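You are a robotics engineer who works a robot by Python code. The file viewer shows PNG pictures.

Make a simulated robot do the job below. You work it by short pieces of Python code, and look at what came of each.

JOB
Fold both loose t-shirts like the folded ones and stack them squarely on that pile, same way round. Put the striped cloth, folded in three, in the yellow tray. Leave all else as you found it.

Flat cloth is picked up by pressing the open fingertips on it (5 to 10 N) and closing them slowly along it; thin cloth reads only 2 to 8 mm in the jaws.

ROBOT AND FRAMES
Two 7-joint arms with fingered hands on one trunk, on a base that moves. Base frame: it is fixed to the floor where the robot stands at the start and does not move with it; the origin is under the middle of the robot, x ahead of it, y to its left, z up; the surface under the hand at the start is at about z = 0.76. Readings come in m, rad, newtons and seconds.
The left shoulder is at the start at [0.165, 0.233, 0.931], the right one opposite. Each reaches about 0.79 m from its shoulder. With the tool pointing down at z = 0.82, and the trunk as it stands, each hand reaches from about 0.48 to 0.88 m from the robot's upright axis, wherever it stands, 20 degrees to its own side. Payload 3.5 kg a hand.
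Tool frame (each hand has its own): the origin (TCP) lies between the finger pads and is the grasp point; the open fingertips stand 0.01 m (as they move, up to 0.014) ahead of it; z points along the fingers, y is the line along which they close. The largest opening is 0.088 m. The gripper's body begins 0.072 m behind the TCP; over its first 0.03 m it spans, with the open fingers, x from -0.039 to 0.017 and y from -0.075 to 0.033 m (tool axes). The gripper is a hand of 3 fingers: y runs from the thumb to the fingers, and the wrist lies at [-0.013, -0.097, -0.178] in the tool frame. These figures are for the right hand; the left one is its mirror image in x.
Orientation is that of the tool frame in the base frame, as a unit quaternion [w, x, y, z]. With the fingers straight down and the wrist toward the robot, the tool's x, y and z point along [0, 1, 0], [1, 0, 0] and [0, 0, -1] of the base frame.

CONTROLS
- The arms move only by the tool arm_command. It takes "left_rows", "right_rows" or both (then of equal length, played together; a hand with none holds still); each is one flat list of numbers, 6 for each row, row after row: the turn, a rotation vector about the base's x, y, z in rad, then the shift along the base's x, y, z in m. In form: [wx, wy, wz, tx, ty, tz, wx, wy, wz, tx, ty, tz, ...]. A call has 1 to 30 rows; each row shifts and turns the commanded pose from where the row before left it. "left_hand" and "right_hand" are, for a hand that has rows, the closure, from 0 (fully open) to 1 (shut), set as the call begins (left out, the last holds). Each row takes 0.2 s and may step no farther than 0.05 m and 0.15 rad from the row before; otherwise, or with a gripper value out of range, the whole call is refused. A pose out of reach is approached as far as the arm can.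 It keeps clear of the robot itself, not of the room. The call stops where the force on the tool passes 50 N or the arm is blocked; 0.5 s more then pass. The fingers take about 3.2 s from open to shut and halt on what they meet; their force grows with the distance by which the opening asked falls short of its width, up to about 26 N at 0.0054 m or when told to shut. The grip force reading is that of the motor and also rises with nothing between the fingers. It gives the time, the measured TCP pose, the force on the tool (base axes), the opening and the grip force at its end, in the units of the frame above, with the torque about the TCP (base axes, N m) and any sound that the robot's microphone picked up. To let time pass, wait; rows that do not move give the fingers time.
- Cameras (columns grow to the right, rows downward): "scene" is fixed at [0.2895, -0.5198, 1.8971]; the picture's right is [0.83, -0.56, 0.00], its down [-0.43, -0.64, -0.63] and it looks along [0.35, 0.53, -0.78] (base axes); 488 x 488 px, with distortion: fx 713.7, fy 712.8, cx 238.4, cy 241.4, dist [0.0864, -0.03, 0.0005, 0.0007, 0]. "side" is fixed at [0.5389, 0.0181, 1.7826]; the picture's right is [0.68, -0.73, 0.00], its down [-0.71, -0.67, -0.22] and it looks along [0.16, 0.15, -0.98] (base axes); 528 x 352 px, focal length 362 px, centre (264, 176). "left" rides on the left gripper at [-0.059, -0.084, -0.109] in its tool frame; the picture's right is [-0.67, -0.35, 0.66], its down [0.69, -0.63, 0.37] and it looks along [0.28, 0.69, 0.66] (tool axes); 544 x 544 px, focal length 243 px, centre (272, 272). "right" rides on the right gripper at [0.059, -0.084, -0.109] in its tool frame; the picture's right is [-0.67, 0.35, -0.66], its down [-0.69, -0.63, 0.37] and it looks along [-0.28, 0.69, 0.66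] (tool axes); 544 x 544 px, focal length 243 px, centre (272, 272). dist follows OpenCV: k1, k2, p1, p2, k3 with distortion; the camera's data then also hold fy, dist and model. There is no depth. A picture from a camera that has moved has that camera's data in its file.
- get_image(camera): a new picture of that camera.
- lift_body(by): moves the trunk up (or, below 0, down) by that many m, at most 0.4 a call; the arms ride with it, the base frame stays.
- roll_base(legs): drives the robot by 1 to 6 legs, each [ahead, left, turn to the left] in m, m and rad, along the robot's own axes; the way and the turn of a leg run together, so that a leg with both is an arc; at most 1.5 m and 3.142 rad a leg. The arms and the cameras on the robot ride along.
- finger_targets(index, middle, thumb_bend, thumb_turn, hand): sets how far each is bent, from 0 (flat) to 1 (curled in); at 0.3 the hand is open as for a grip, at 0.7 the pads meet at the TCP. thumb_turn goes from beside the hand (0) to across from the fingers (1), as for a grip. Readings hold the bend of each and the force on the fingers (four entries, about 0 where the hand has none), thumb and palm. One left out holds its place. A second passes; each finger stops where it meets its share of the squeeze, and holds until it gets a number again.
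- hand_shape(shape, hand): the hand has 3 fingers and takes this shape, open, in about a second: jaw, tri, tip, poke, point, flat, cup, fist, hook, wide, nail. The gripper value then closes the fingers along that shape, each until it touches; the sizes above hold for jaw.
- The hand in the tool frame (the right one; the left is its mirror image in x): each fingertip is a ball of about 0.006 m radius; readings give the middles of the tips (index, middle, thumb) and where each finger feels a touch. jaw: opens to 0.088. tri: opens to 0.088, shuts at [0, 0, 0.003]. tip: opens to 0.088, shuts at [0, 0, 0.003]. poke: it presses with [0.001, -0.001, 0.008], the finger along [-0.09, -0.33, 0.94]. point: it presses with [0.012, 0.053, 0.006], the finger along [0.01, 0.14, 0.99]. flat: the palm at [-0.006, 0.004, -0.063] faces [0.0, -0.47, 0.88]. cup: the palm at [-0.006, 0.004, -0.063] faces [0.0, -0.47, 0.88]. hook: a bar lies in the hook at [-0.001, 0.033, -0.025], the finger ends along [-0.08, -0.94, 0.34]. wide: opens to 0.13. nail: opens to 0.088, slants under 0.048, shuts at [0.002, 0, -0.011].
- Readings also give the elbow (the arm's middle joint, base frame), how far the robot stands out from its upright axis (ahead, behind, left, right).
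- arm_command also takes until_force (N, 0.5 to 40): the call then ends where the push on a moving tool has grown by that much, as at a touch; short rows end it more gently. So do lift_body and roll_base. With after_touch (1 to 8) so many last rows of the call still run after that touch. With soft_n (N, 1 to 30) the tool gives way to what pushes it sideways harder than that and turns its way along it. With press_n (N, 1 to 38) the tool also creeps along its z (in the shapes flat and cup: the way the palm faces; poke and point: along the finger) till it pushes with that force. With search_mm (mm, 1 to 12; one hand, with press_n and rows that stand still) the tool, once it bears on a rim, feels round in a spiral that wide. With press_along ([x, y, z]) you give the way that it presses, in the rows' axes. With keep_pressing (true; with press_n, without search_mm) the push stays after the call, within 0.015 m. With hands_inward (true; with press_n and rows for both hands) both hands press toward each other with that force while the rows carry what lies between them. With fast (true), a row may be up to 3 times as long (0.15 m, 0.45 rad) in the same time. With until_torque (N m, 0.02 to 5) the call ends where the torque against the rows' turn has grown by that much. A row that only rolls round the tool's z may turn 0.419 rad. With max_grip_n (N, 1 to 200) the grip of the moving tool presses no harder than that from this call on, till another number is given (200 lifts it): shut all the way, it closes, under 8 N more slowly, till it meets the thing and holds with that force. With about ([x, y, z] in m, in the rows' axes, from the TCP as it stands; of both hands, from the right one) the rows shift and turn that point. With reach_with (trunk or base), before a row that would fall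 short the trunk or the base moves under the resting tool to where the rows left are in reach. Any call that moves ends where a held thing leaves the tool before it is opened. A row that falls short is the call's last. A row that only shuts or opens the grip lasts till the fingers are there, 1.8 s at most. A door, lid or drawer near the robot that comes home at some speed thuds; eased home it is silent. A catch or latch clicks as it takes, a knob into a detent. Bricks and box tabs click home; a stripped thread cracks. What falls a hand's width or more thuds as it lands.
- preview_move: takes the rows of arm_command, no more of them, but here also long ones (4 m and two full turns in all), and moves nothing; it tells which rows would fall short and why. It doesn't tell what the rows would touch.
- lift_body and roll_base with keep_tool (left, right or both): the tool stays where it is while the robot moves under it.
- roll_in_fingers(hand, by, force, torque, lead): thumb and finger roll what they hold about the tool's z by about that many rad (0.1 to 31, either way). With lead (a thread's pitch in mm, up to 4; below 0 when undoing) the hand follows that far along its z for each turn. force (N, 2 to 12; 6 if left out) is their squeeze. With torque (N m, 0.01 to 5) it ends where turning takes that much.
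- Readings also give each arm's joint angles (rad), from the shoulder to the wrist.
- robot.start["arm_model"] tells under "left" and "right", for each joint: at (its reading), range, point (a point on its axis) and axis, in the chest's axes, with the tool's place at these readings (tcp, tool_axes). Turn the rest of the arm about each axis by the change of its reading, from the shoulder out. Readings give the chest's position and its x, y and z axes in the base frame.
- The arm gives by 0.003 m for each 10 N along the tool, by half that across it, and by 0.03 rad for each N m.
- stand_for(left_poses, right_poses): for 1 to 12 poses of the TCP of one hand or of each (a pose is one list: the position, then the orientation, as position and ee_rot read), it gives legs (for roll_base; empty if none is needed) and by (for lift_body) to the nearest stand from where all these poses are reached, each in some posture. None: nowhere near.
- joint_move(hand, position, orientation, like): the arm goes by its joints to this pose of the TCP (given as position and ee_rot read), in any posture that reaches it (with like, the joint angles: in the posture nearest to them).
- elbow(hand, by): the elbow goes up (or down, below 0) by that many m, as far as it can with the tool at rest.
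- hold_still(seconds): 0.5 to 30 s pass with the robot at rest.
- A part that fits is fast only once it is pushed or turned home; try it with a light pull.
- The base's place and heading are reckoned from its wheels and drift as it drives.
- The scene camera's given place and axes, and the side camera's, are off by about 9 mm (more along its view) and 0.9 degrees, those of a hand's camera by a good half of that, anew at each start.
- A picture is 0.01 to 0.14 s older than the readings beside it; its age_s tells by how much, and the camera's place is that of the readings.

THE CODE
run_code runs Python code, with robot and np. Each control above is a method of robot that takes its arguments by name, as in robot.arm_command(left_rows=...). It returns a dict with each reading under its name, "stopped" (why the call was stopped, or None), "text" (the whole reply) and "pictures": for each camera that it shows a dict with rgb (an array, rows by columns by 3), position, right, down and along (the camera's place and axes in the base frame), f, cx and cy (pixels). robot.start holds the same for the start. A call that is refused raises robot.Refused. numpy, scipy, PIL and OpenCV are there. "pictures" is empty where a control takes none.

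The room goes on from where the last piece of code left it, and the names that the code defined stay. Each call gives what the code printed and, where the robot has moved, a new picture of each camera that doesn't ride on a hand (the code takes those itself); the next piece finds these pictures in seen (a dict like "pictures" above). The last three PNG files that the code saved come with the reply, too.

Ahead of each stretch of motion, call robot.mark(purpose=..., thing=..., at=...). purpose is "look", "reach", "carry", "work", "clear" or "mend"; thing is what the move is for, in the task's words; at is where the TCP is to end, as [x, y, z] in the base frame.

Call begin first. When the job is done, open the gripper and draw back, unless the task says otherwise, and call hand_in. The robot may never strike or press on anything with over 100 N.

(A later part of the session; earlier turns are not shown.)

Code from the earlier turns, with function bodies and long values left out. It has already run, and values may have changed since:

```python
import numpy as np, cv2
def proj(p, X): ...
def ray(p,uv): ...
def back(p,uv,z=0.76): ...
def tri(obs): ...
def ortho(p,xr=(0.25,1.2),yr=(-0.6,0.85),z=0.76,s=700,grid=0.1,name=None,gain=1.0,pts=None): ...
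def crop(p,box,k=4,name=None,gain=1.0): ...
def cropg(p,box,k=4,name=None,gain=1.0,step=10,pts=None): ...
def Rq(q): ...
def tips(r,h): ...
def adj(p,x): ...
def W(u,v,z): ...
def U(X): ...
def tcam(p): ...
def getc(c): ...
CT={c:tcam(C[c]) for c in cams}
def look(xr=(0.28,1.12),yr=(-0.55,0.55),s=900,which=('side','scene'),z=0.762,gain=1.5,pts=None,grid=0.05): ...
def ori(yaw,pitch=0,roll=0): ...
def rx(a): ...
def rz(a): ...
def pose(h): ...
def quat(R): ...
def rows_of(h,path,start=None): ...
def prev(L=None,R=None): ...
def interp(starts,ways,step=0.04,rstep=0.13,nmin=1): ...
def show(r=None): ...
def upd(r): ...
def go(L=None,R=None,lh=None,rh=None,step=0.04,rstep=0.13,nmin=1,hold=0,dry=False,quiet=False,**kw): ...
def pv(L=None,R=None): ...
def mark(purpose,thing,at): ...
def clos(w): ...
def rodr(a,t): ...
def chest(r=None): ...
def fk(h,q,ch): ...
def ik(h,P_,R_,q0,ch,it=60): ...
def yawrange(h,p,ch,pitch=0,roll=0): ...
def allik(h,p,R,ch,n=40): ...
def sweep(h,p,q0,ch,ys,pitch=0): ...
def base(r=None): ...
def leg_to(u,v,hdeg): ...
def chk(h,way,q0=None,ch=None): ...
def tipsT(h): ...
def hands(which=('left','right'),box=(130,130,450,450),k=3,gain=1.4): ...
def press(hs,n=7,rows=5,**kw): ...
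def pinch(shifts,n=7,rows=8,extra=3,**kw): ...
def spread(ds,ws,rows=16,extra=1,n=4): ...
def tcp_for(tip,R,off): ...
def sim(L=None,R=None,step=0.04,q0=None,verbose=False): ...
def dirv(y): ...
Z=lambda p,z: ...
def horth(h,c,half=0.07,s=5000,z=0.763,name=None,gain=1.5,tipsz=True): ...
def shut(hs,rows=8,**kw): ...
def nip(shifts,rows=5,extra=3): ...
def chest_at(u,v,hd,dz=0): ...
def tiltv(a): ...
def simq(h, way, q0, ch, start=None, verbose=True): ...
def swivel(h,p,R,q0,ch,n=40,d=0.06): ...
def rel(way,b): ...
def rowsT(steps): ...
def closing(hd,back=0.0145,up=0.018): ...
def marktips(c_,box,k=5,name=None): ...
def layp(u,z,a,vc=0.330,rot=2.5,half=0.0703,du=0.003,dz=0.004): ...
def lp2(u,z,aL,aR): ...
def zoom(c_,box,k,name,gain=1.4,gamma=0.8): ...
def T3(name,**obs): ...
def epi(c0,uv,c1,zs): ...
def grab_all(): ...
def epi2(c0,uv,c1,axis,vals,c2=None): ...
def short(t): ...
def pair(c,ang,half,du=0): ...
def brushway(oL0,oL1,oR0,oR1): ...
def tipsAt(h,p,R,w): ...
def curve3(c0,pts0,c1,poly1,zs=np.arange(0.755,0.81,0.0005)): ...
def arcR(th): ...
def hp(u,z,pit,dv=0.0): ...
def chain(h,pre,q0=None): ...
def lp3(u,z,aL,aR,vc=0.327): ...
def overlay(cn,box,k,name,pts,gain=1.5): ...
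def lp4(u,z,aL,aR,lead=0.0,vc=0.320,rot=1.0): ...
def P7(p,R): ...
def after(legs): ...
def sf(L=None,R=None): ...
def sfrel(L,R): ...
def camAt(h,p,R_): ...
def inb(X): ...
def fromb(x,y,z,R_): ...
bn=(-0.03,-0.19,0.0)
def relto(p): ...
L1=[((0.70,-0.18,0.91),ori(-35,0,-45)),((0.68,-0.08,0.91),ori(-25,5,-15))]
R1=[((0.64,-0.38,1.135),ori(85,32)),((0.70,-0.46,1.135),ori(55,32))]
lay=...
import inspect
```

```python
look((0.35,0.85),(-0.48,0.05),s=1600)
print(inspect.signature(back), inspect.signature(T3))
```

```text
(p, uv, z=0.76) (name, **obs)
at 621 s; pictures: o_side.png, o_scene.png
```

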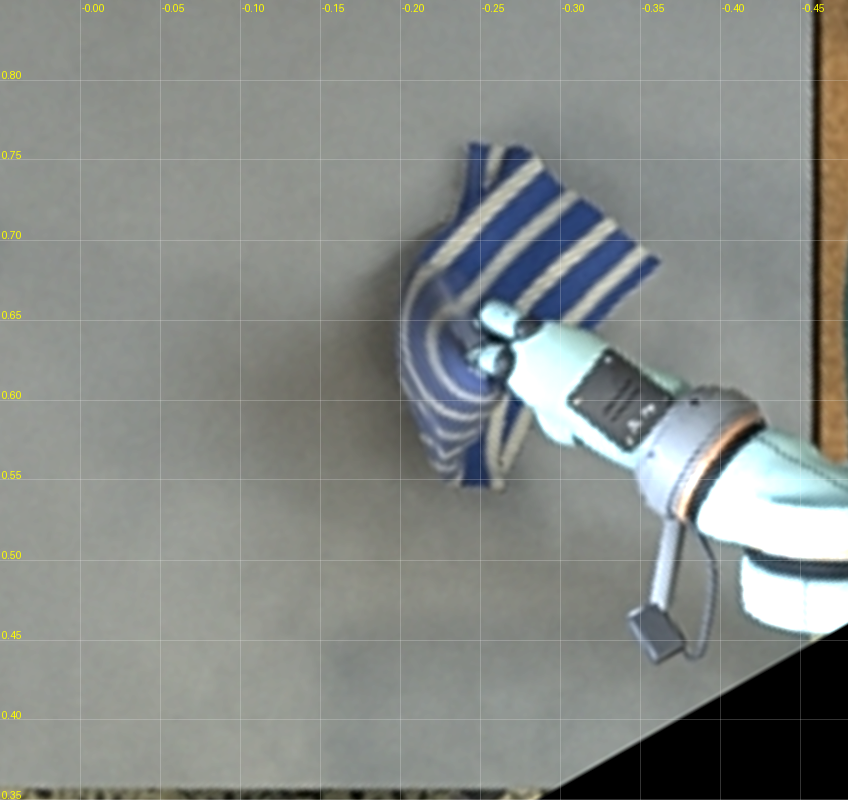

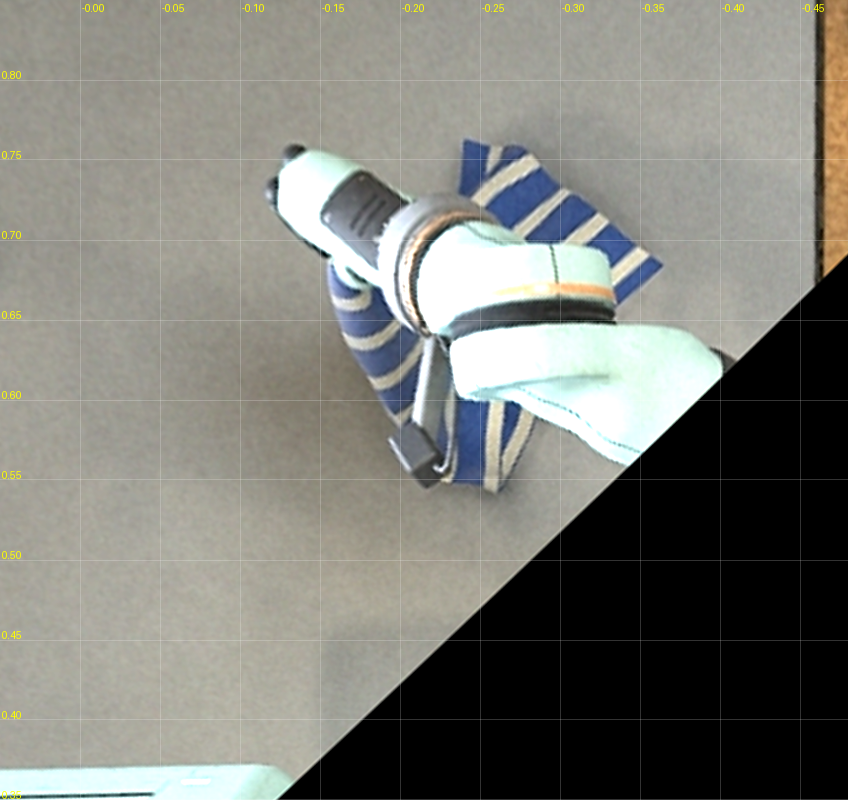

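```python
p,R=pose('right'); 
lay2=[((0.555,-0.17,0.895),ori(50,18)),((0.505,-0.11,0.84),ori(50,13)),((0.47,-0.06,0.805),ori(50,10)),((0.44,-0.02,0.785),ori(50,8))]
for k in range(1,5): sim(None,lay2[:k])
lay3=[((0.555,-0.17,0.895),ori(42,18)),((0.505,-0.11,0.84),ori(38,13)),((0.47,-0.06,0.805),ori(35,10)),((0.44,-0.02,0.785),ori(35,8))]
for k in range(1,5): sim(None,lay3[:k])
print(np.round(R,2))
```

```text
right: maxerr 0.000 elbow zmin 0.889 v[-0.56,-0.53] end [ 0.42 -0.53  0.89] wrist zmin 1.03 zmax 1.06 umax 0.50 vmax -0.29 qend [ 1.65  0.79 -0.65  1.97  1.52 -1.51  0.97] q4[1.88,1.97]
3 rows: every row is in reach
 right: maxerr 0.000 elbow zmin 0.876 v[-0.56,-0.48] end [ 0.43 -0.48  0.88] wrist zmin 0.99 zmax 1.06 umax 0.50 vmax -0.22 qend [ 1.69  0.63 -0.83  2.03  1.4  -1.61  1.23] q4[1.89,2.03]
6 rows: every row is in reach
 right: maxerr 0.000 elbow zmin 0.866 v[-0.56,-0.43] end [ 0.43 -0.43  0.87] wrist zmin 0.96 zmax 1.06 umax 0.50 vmax -0.17 qend [ 1.72  0.47 -0.96  1.99  1.32 -1.68  1.38] q4[1.89,2.03]
8 rows: every row is in reach
 right: maxerr 0.000 elbow zmin 0.863 v[-0.56,-0.39] end [ 0.43 -0.39  0.86] wrist zmin 0.95 zmax 1.06 umax 0.50 vmax -0.12 qend [ 1.76  0.33 -1.03  1.93  1.28 -1.73  1.48] q4[1.89,2.03]
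10 rows: every row is in reach
 right: maxerr 0.000 elbow zmin 0.895 v[-0.56,-0.53] end [ 0.42 -0.53  0.9 ] wrist zmin 1.03 zmax 1.06 umax 0.49 vmax -0.28 qend [ 1.69  0.79 -0.7   2.01  1.44 -1.6   1.2 ] q4[1.90,2.01]
3 rows: every row is in reach
 right: maxerr 0.000 elbow zmin 0.892 v[-0.56,-0.47] end [ 0.43 -0.47  0.89] wrist zmin 0.99 zmax 1.06 umax 0.49 vmax -0.20 qend [ 1.76  0.61 -0.91  2.06  1.36 -1.78  1.56] q4[1.91,2.06]
6 rows: every row is in reach
 right: maxerr 0.000 elbow zmin 0.888 v[-0.56,-0.41] end [ 0.44 -0.41  0.89] wrist zmin 0.96 zmax 1.06 umax 0.49 vmax -0.14 qend [ 1.81  0.43 -1.05  1.99  1.33 -1.9   1.8 ] q4[1.91,2.06]
8 rows: every row is in reach
 right: maxerr 0.000 elbow zmin 0.884 v[-0.56,-0.37] end [ 0.43 -0.37  0.88] wrist zmin 0.95 zmax 1.06 umax 0.49 vmax -0.10 qend [ 1.84  0.28 -1.11  1.91  1.32 -1.94  1.89] q4[1.91,2.06]
10 rows: every row is in reach
[[-0.77  0.58  0.28]
 [ 0.64  0.69  0.33]
 [-0.    0.44 -0.9 ]]
at 621 s; pictures: scene, side
```

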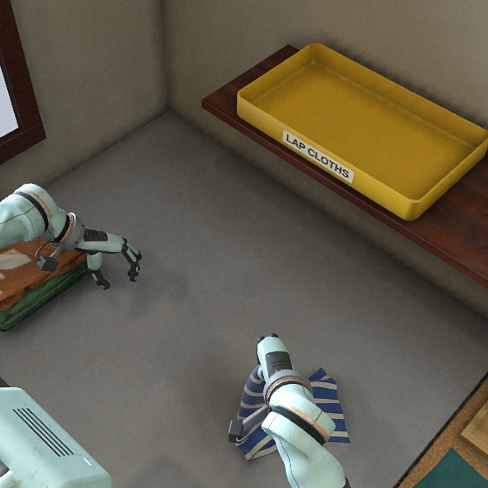

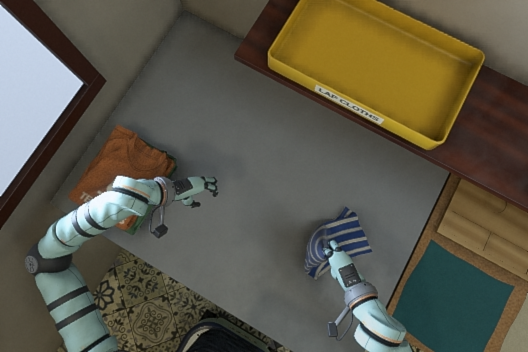

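```python
lay3=[((0.555,-0.17,0.895),ori(44,18)),((0.505,-0.11,0.84),ori(40,13))]
go(R=lay3,step=0.03)
grab_all()
look((0.33,0.85),(-0.45,0.1),s=1600); zoom('left',(272,0,544,272),4,'c.png')
```

```text
t=622.8 stopped=None
 left: p=[0.5788 0.0782 0.9101] F=[0.7 0.  0.1] w=0.0332 g=0.1 ff=[0.0, 0.0, 0.1, 0.1, 0.0, 0.0] elb=[0.281 0.31  0.94 ] q=[ 1.29  1.48 -0.3   1.8   2.16 -1.52  0.79]
 right: p=[ 0.5046 -0.1103  0.8407] F=[-0.5 -0.4  0.4] w=0.0000 g=26.1 ff=[0.0, 0.0, 0.1, 0.0, 0.0, 0.0] elb=[ 0.433 -0.476  0.895] q=[ 1.76  0.63 -0.9   2.08  1.37 -1.76  1.53] ["right joints allow a turn about the tool's z of: [1.047, -2.269]", 'stops so far: 1']
at 623 s; pictures: scene, side, o_side.png, o_scene.png, c.png
```

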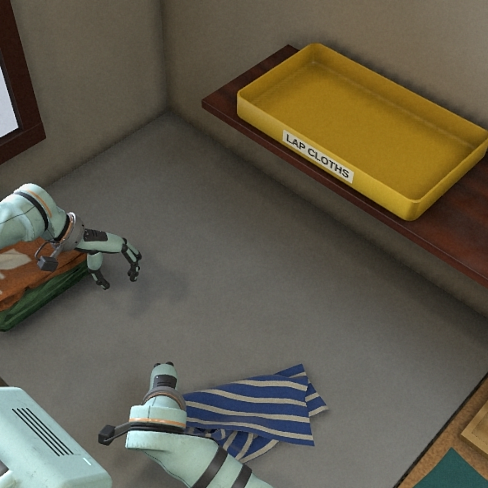

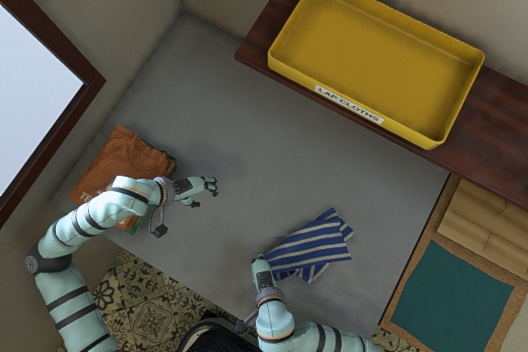

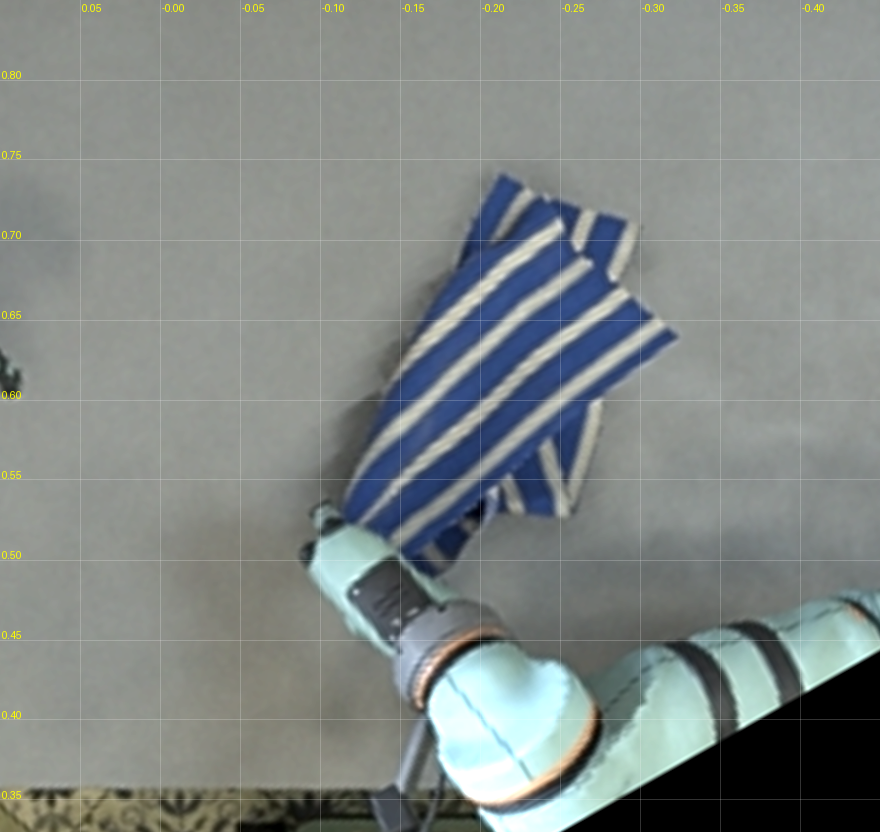

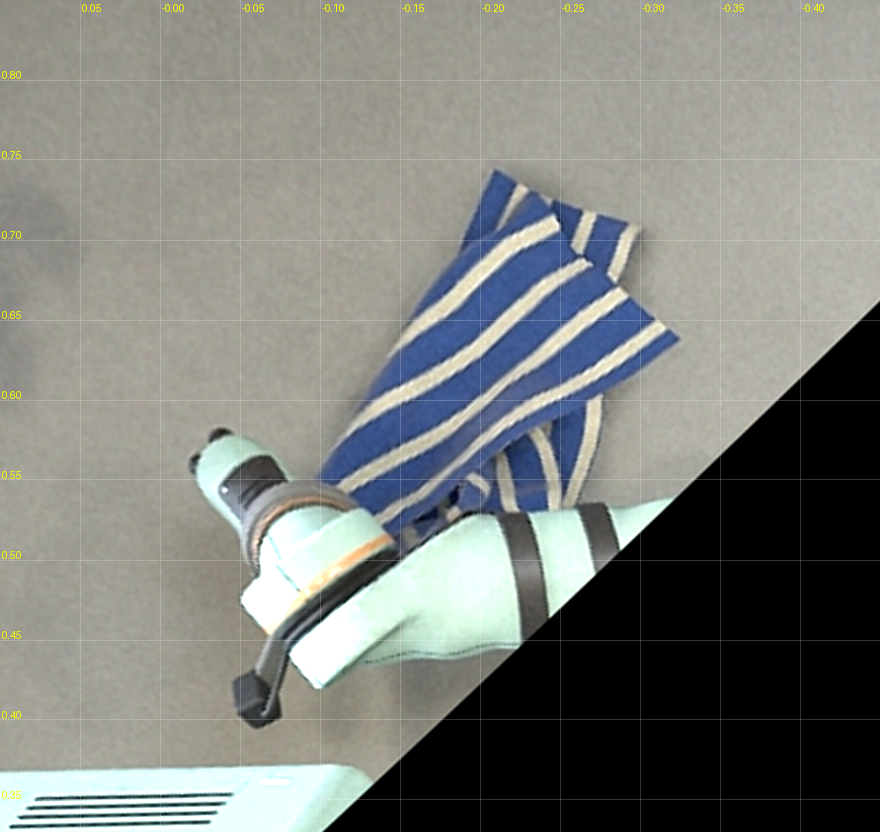

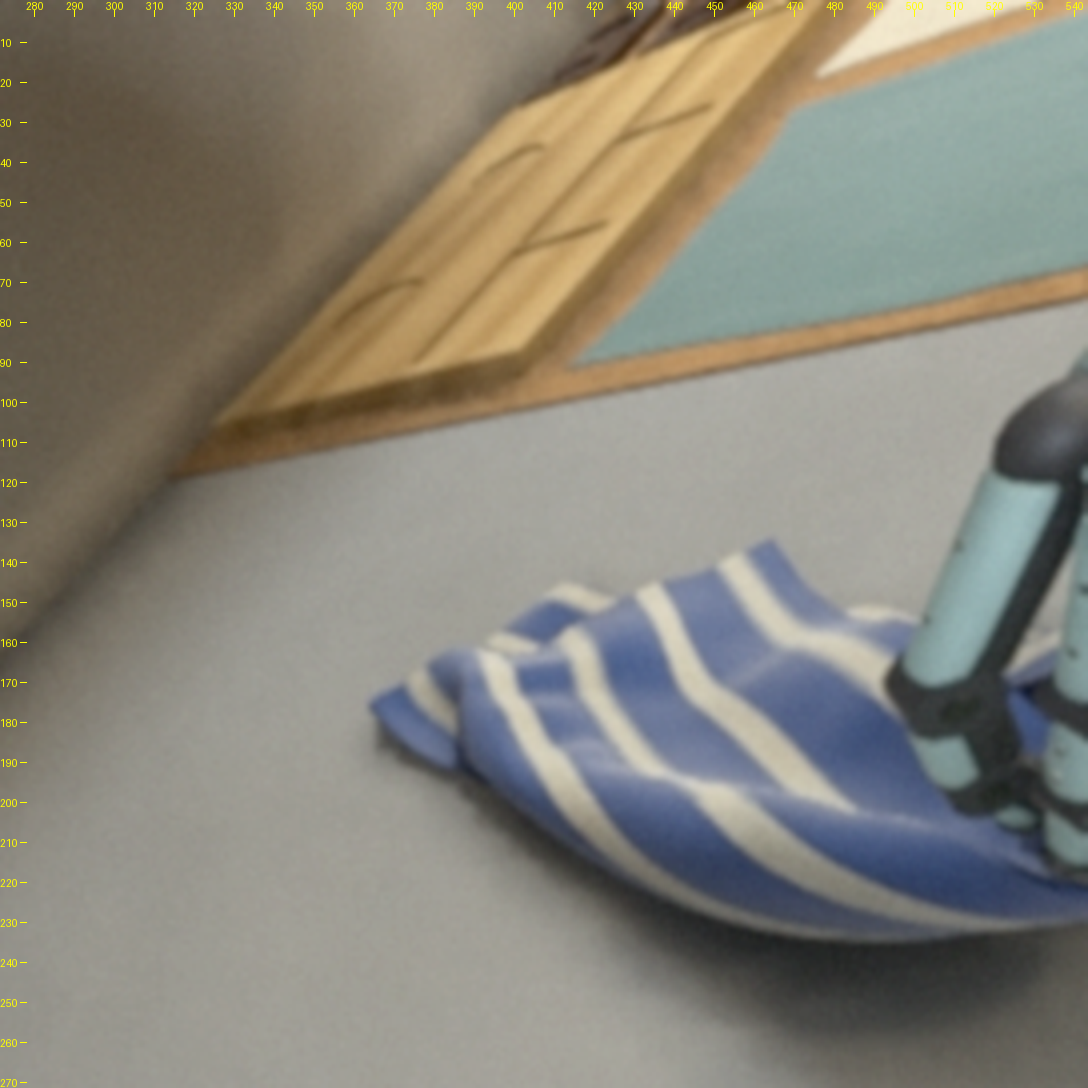

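```python
zoom('right',(0,0,544,544),2,'c.png')
zoom('scene',(130,340,350,488),5,'a.png'); zoom('side',(230,190,380,310),7,'b.png')
print(tipsT('right'))
```

```text
[[ 0.5023 -0.1052  0.8377]
 [ 0.511  -0.1152  0.8371]
 [ 0.5008 -0.116   0.8359]]
at 623 s; pictures: c.png, a.png, b.png
```

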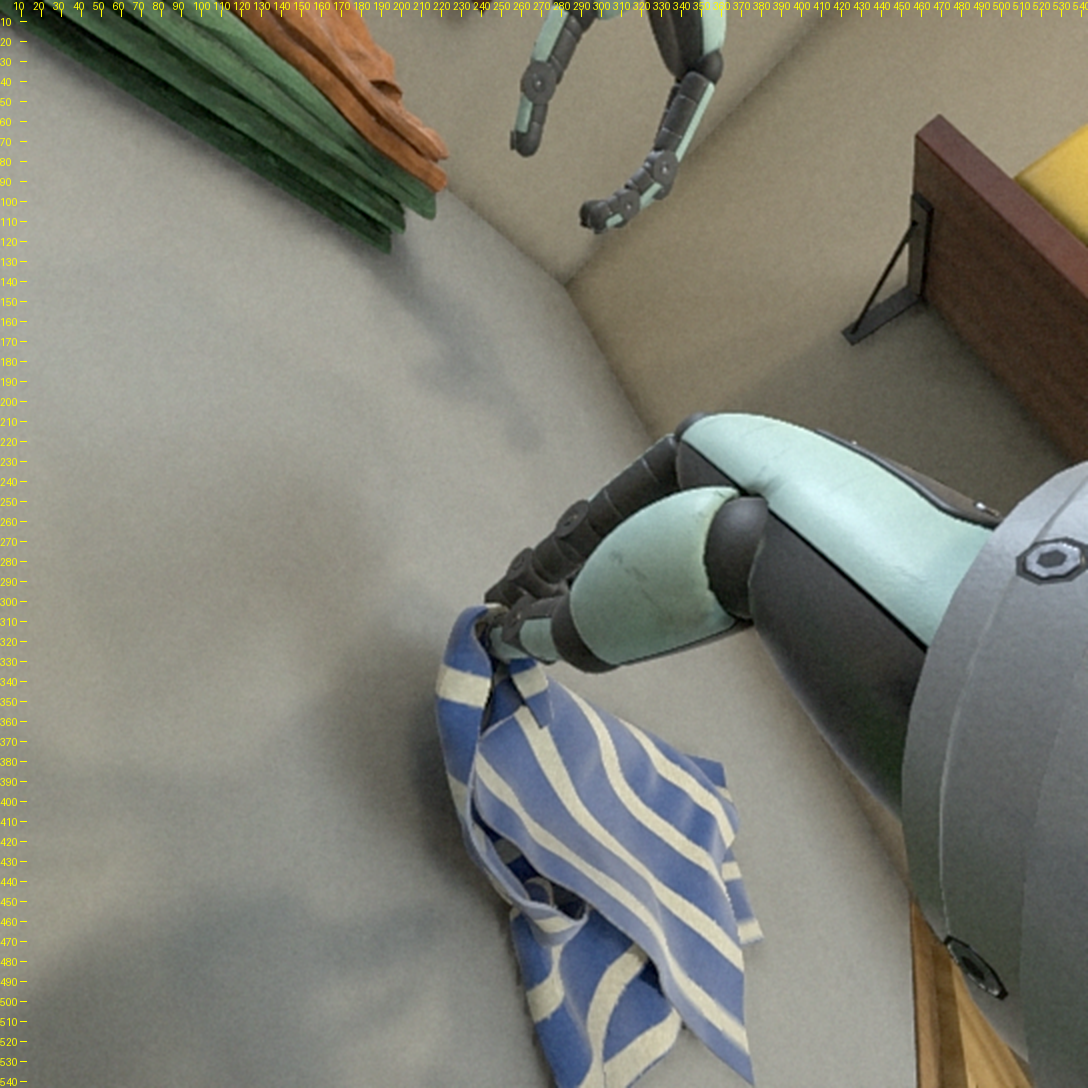

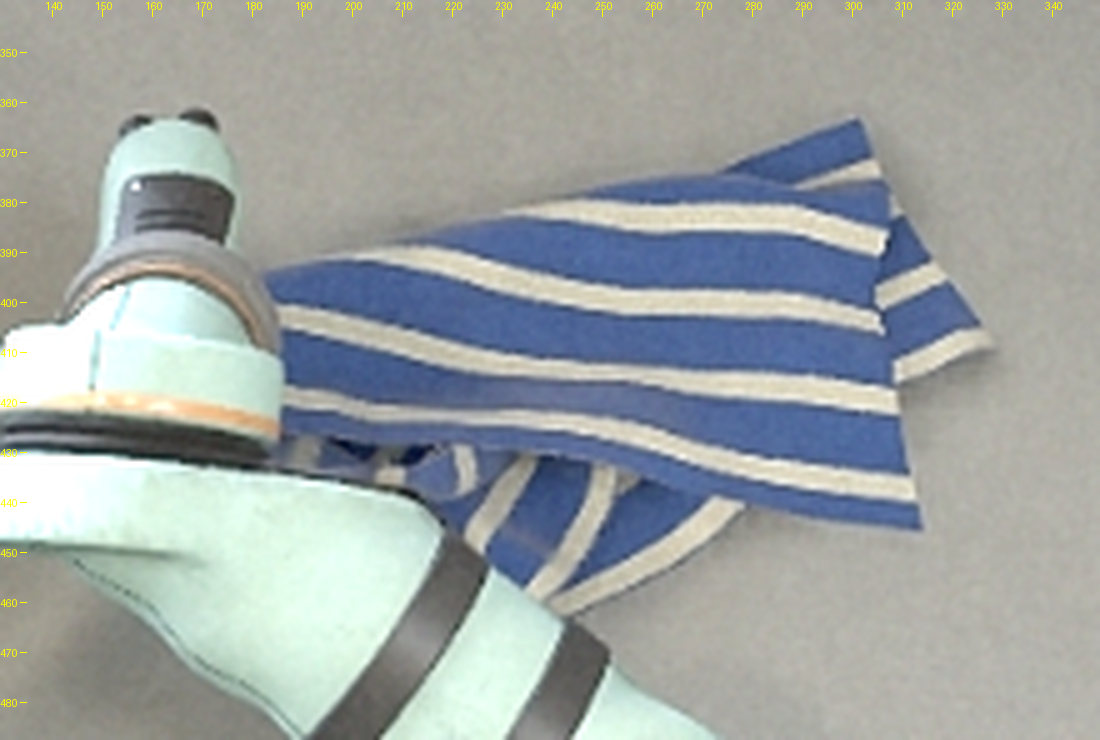

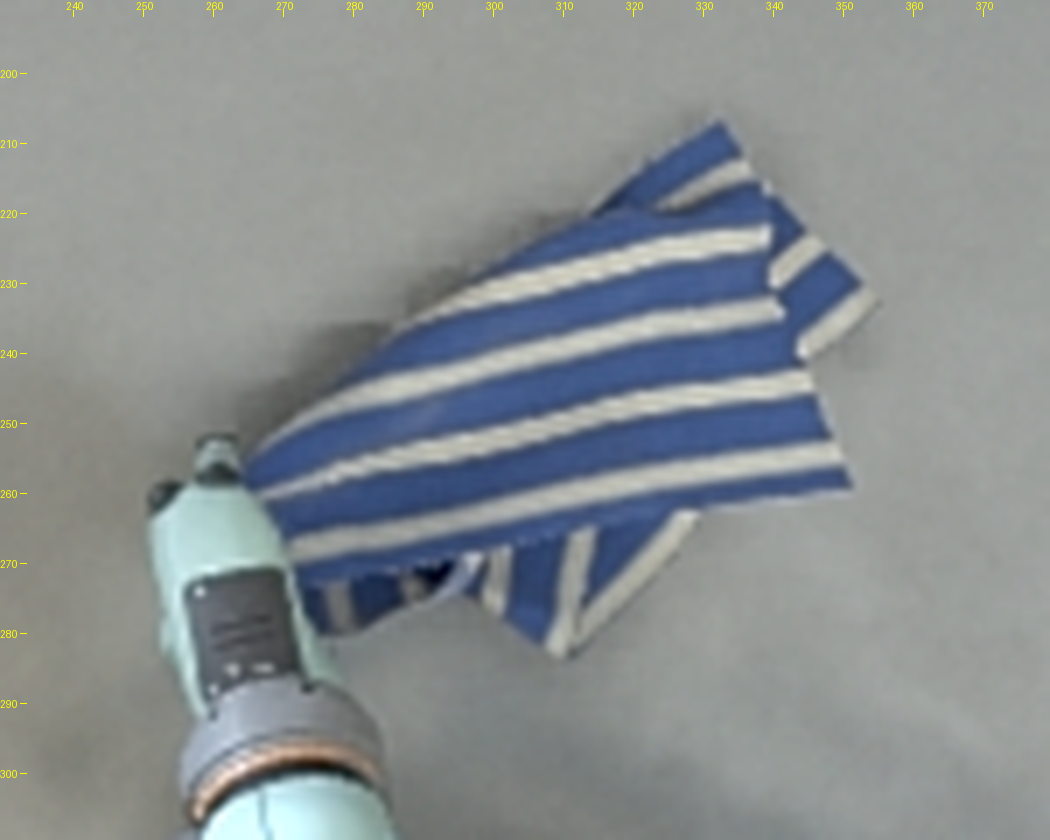

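```python
for y in [-15,-30,-45]:
    w_=[((0.50,-0.085,0.82),ori((40+y)/2,8)),((0.497,-0.06,0.795),ori(y,5)),((0.497,-0.055,0.778),ori(y,5))]
    print(y); sim(None,w_)
print(pose('left')); print(chest())
```

```text
-15
 right: maxerr 0.000 elbow zmin 0.901 v[-0.46,-0.32] end [ 0.42 -0.32  0.96] wrist zmin 0.95 zmax 0.99 umax 0.40 vmax -0.04 qend [ 2.14  0.22 -1.36  1.57  1.86 -2.33  2.86] q4[1.57,2.04]
9 rows: every row is in reach
-30
 right: maxerr 0.000 elbow zmin 0.902 v[-0.46,-0.28] end [ 0.39 -0.28  1.03] wrist zmin 0.95 zmax 0.99 umax 0.40 vmax -0.01 qend [ 2.43  0.15 -1.66  1.42  2.11 -2.07  2.96] q4[1.42,2.04]
11 rows: right hand would fall short: row 10, 11 (row 10: the arm would meet the robot's body; short by 0.003 m and 0.052 rad; another posture of the arm reaches the last pose; with reach_with the robot looks for a place from which the rows are in reach)
-45
 right: maxerr 0.000 elbow zmin 0.902 v[-0.46,-0.24] end [ 0.35 -0.24  1.07] wrist zmin 0.95 zmax 0.99 umax 0.41 vmax 0.02 qend [ 2.64  0.   -1.94  1.23  2.44 -1.89  2.96] q4[1.23,2.05]
13 rows: right hand would fall short: row 11, 12, 13 (row 11: the arm would meet the robot's body; short by 0.007 m and 0.122 rad; the last pose is in reach with the trunk moved by 0.05 m; with reach_with the robot looks for a place from which the rows are in reach)
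(array([0.5788, 0.0782, 0.9101]), array([[ 0.4077,  0.9126, -0.0299],
       [ 0.8767, -0.4004, -0.2665],
       [-0.2552,  0.0824, -0.9634]]))
(array([ 0.0804, -0.1893,  0.9372]), array([[ 0.9006,  0.0031,  0.4346],
       [-0.0033,  1.    , -0.0001],
       [-0.4346, -0.0013,  0.9006]]))
at 623 s; pictures: scene, side
```

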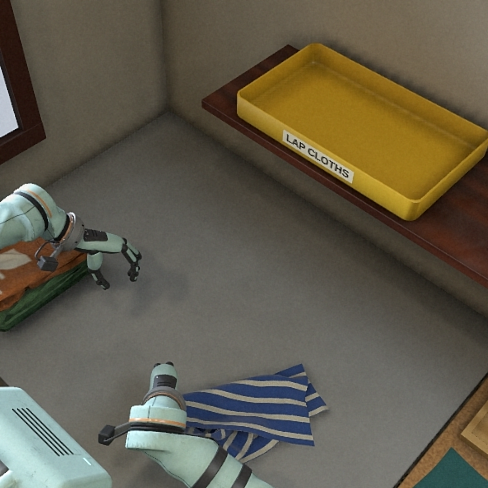

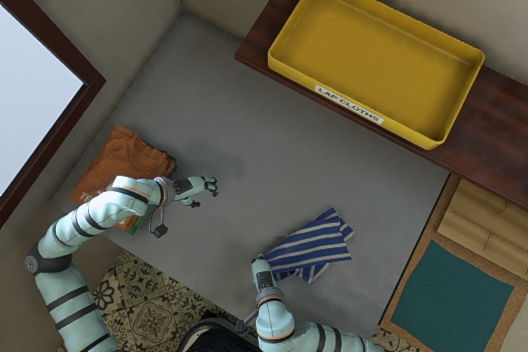

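```python
w_=[((0.515,-0.08,0.822),ori(10,8)),((0.525,-0.05,0.797),ori(-20,5)),((0.525,-0.045,0.782),ori(-20,5))]
sim(None,w_)
if 'every row' in prev(None,w_):
    mark('work','striped cloth',(0.525,-0.045,0.782))
    go(R=w_,step=0.025)
    grab_all()
    look((0.33,0.85),(-0.45,0.1),s=1600); zoom('right',(130,200,544,544),3,'c.png')
else: print(prev(None,w_))
```

```text
right: maxerr 0.000 elbow zmin 0.900 v[-0.46,-0.31] end [ 0.42 -0.31  0.96] wrist zmin 0.95 zmax 0.99 umax 0.42 vmax -0.02 qend [ 2.14  0.16 -1.34  1.39  1.83 -2.34  2.81] q4[1.39,2.03]
11 rows: every row is in reach
t=625.9 stopped=None
 left: p=[0.5787 0.0785 0.91  ] F=[ 1.1  0.3 -0.6] w=0.0332 g=0.1 ff=[0.0, 0.0, 0.0, 0.0, 0.0, 0.0] elb=[0.281 0.31  0.94 ] q=[ 1.29  1.48 -0.3   1.8   2.15 -1.52  0.79]
 right: p=[ 0.5254 -0.0443  0.7819] F=[0. 1. 1.] w=0.0000 g=25.9 ff=[0.0, 0.0, 0.0, 0.0, 0.0, 0.0] elb=[ 0.416 -0.306  0.974] q=[ 2.19  0.17 -1.38  1.4   1.86 -2.28  2.8 ] ["right joints allow a turn about the tool's z of: [0.0, -2.967]", 'stops so far: 1']
at 626 s; pictures: scene, side, o_side.png, o_scene.png, c.png
```

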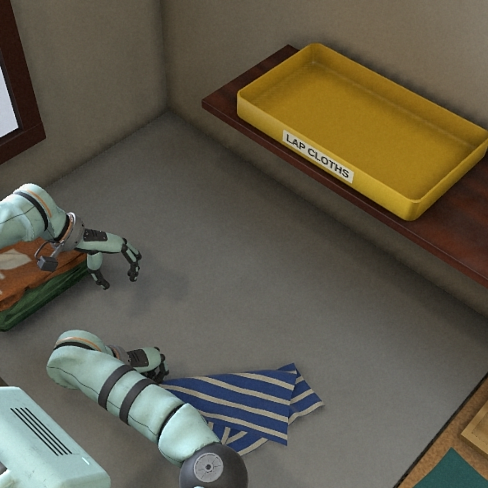

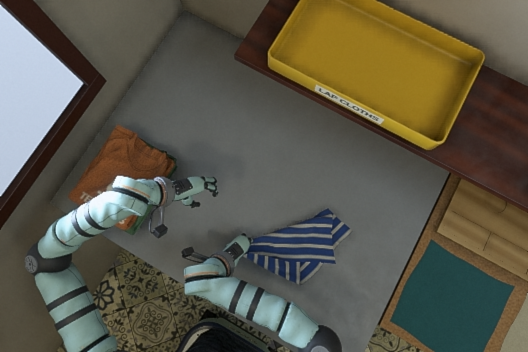

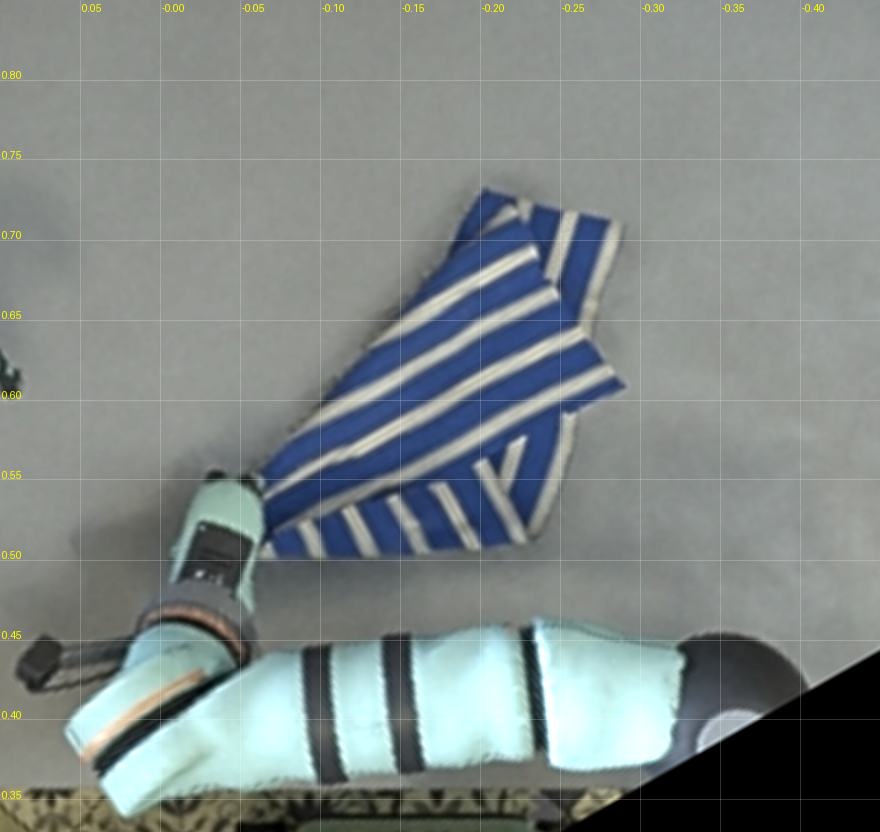

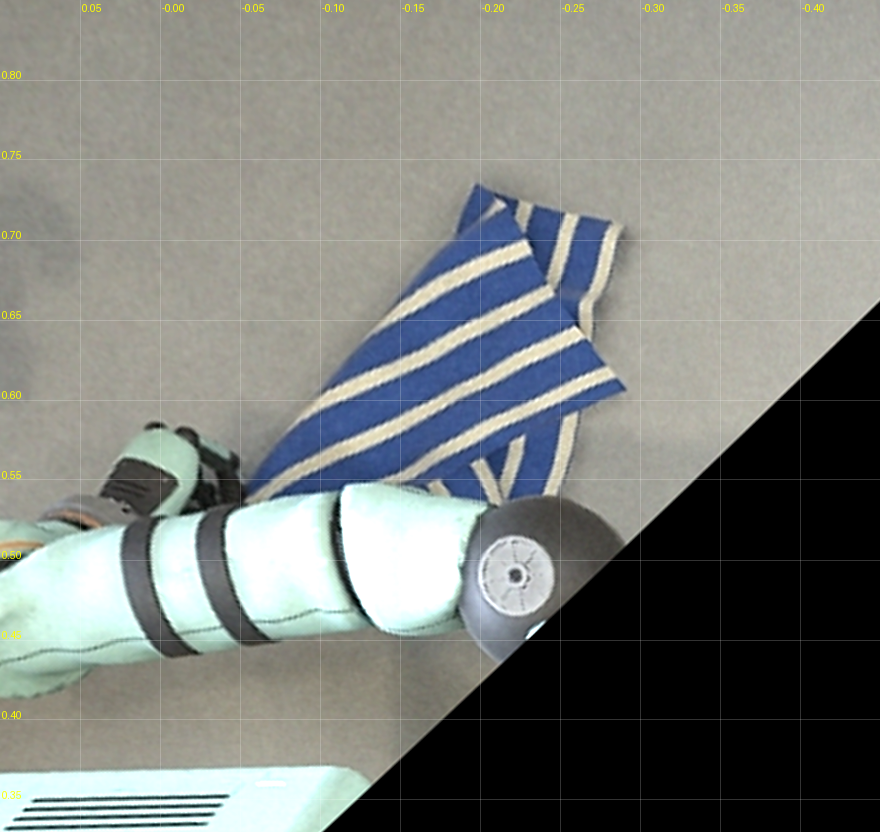

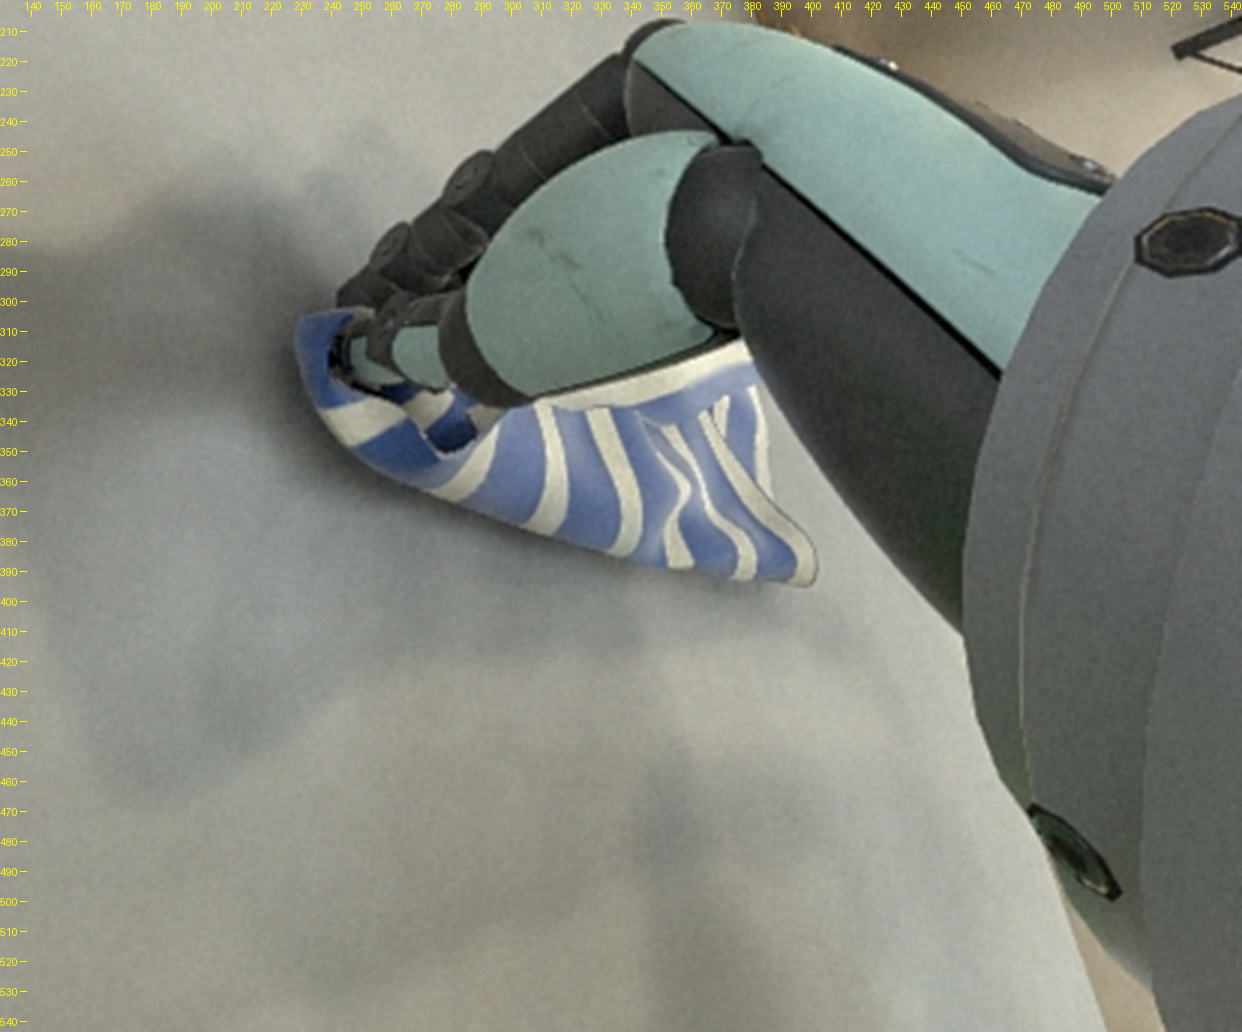

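```python
p,R=pose('right')
mark('clear','striped cloth',(0.535,-0.045,0.83))
go(R=[(p+0.008*dirv(-20)+np.array([0,0,-0.003]),R)],rh=clos(0.022),nmin=4,hold=1,quiet=True)
go(R=[(p+0.008*dirv(-20)+np.array([0,0.004,0.045]),R)],step=0.015)
grab_all()
look((0.33,0.85),(-0.45,0.1),s=1600); zoom('right',(130,200,544,544),3,'c.png')
```

```text
t=628.2 stopped=None
 left: p=[0.5787 0.0784 0.91  ] F=[ 1.1  0.4 -0.7] w=0.0332 g=0.0 ff=[0.1, 0.0, 0.1, 0.1, 0.0, 0.0] elb=[0.281 0.31  0.94 ] q=[ 1.29  1.48 -0.3   1.8   2.15 -1.52  0.79]
 right: p=[ 0.5328 -0.0437  0.8272] F=[ 0.  -1.1 -0.5] w=0.0240 g=0.1 ff=[0.0, 0.1, 0.1, 0.0, 0.0, 0.0] elb=[ 0.411 -0.306  1.002] q=[ 2.27  0.19 -1.35  1.35  1.94 -2.3   2.75] ["right joints allow a turn about the tool's z of: [0.0, -2.793]", 'stops so far: 1']
at 628 s; pictures: scene, side, o_side.png, o_scene.png, c.png
```

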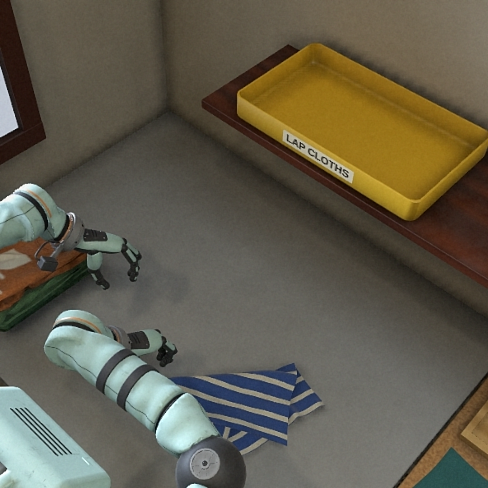

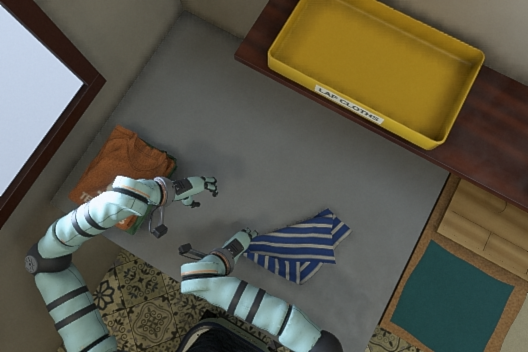

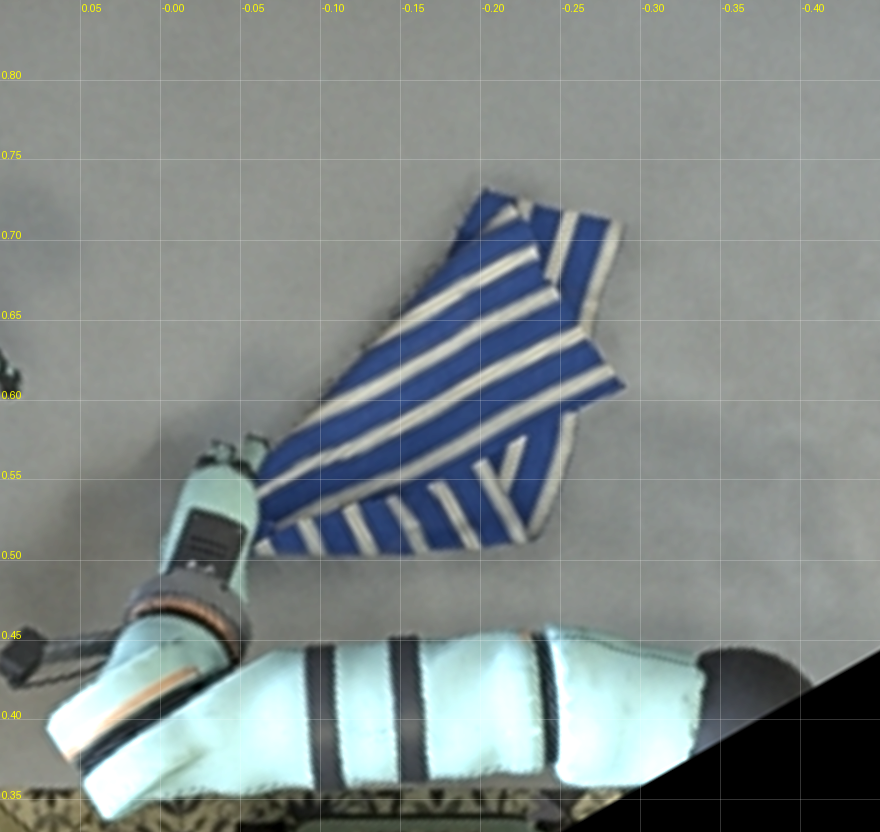

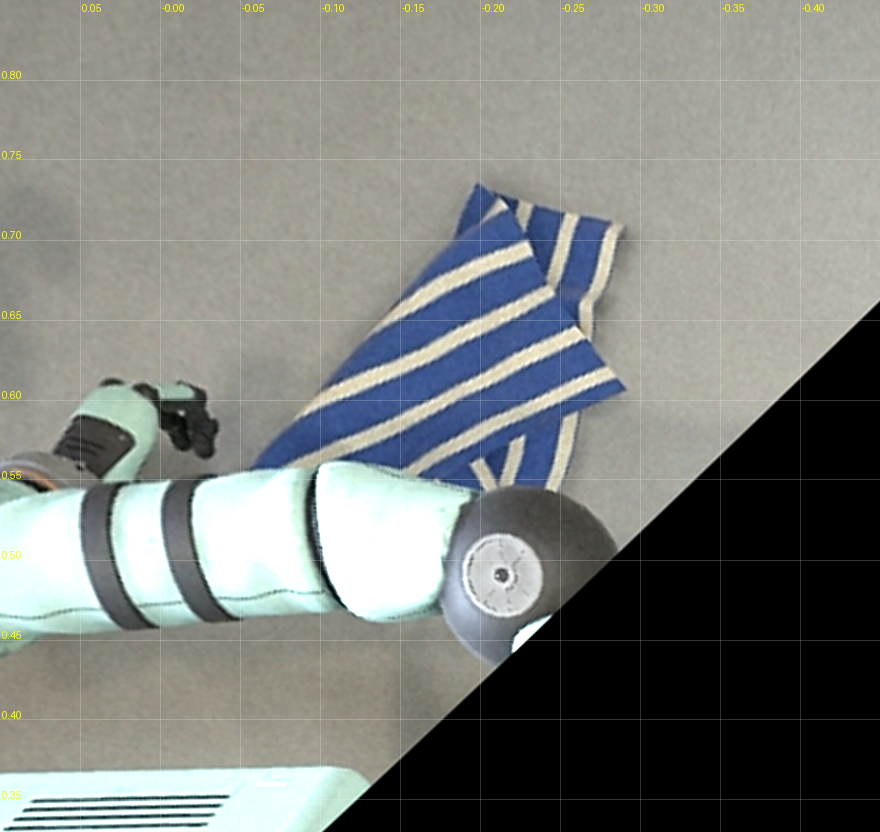

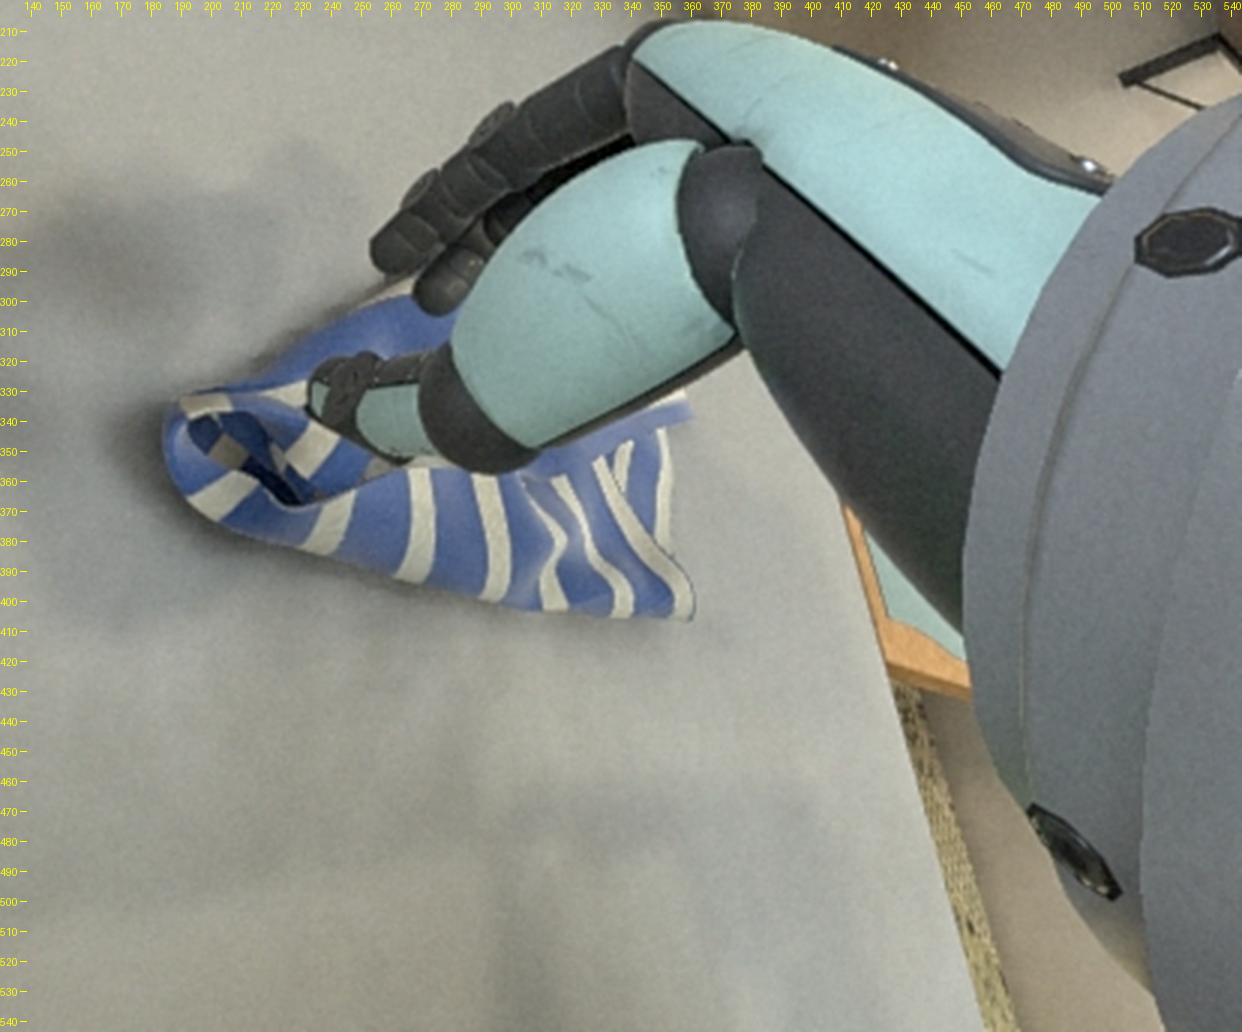

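```python
Lw=[((0.56,0.04,0.89),ori(-22,3,-8)),((0.53,-0.03,0.835),ori(-20,0,0))]
Rw=[((0.575,-0.16,0.85),ori(20,3)),((0.611,-0.278,0.805),ori(62,0))]
sim(Lw,Rw)
```

```text
left: maxerr 0.000 elbow zmin 0.928 v[0.27,0.31] end [0.34 0.27 0.93] wrist zmin 1.01 zmax 1.07 umax 0.50 vmax 0.17 qend [ 1.53  1.28 -0.68  2.2   1.76 -1.75  1.44] q4[1.81,2.20]
 right: maxerr 0.000 elbow zmin 0.862 v[-0.56,-0.34] end [ 0.4  -0.56  0.86] wrist zmin 0.98 zmax 1.02 umax 0.58 vmax -0.05 qend [ 1.51  0.85 -0.58  1.62  1.89 -1.67  0.36] q4[1.46,1.80]
12 rows: every row is in reach
at 628 s; pictures: scene, side
```

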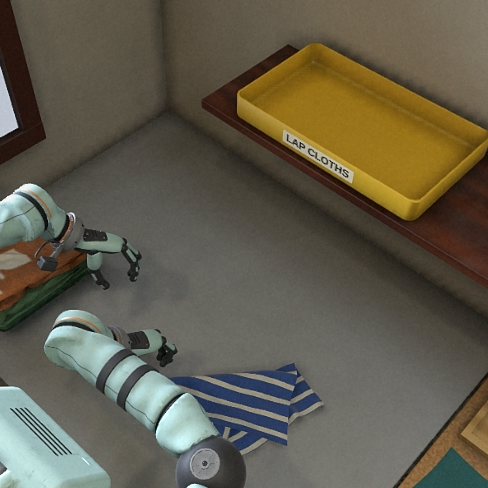

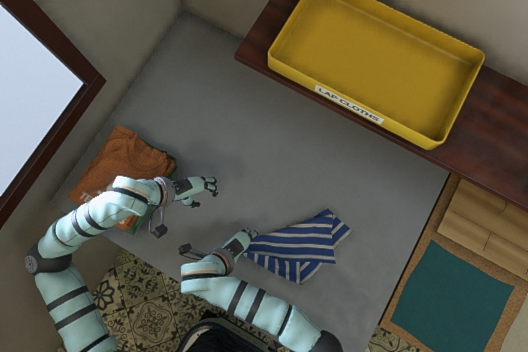

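```python
import copy
CTR=copy.deepcopy(CT['right'])
mark('reach','striped cloth',(0.611,-0.278,0.805))
go(L=Lw,R=Rw,lh=clos(0.026),rh=clos(0.026))
grab_all()
zoom('left',(130,180,450,500),3,'a.png'); horth('right',(0.61,-0.275),half=0.06,s=7000,name='b.png'); look((0.45,0.68),(-0.32,0.02),s=3000,which=('side',))
```

```text
t=631.8 stopped=None
 left: p=[ 0.5309 -0.0295  0.8344] F=[ 1.3 -0.9  1.1] w=0.0260 g=0.1 ff=[0.0, 0.0, 0.1, 0.0, 0.1, 0.0] elb=[0.338 0.272 0.932] q=[ 1.54  1.3  -0.68  2.22  1.78 -1.75  1.45]
 right: p=[ 0.6114 -0.2771  0.8038] F=[-1.   0.2  0.9] w=0.0273 g=0.0 ff=[0.0, 0.1, 0.1, 0.0, 0.0, 0.0] elb=[ 0.398 -0.564  0.866] q=[ 1.53  0.87 -0.6   1.64  1.9  -1.66  0.38] ["left joints allow a turn about the tool's z of: [1.745, -1.92]", "right joints allow a turn about the tool's z of: [2.618, -1.222]", 'stops so far: 1']
at 632 s; pictures: scene, side, a.png, b.png, o_side.png
```

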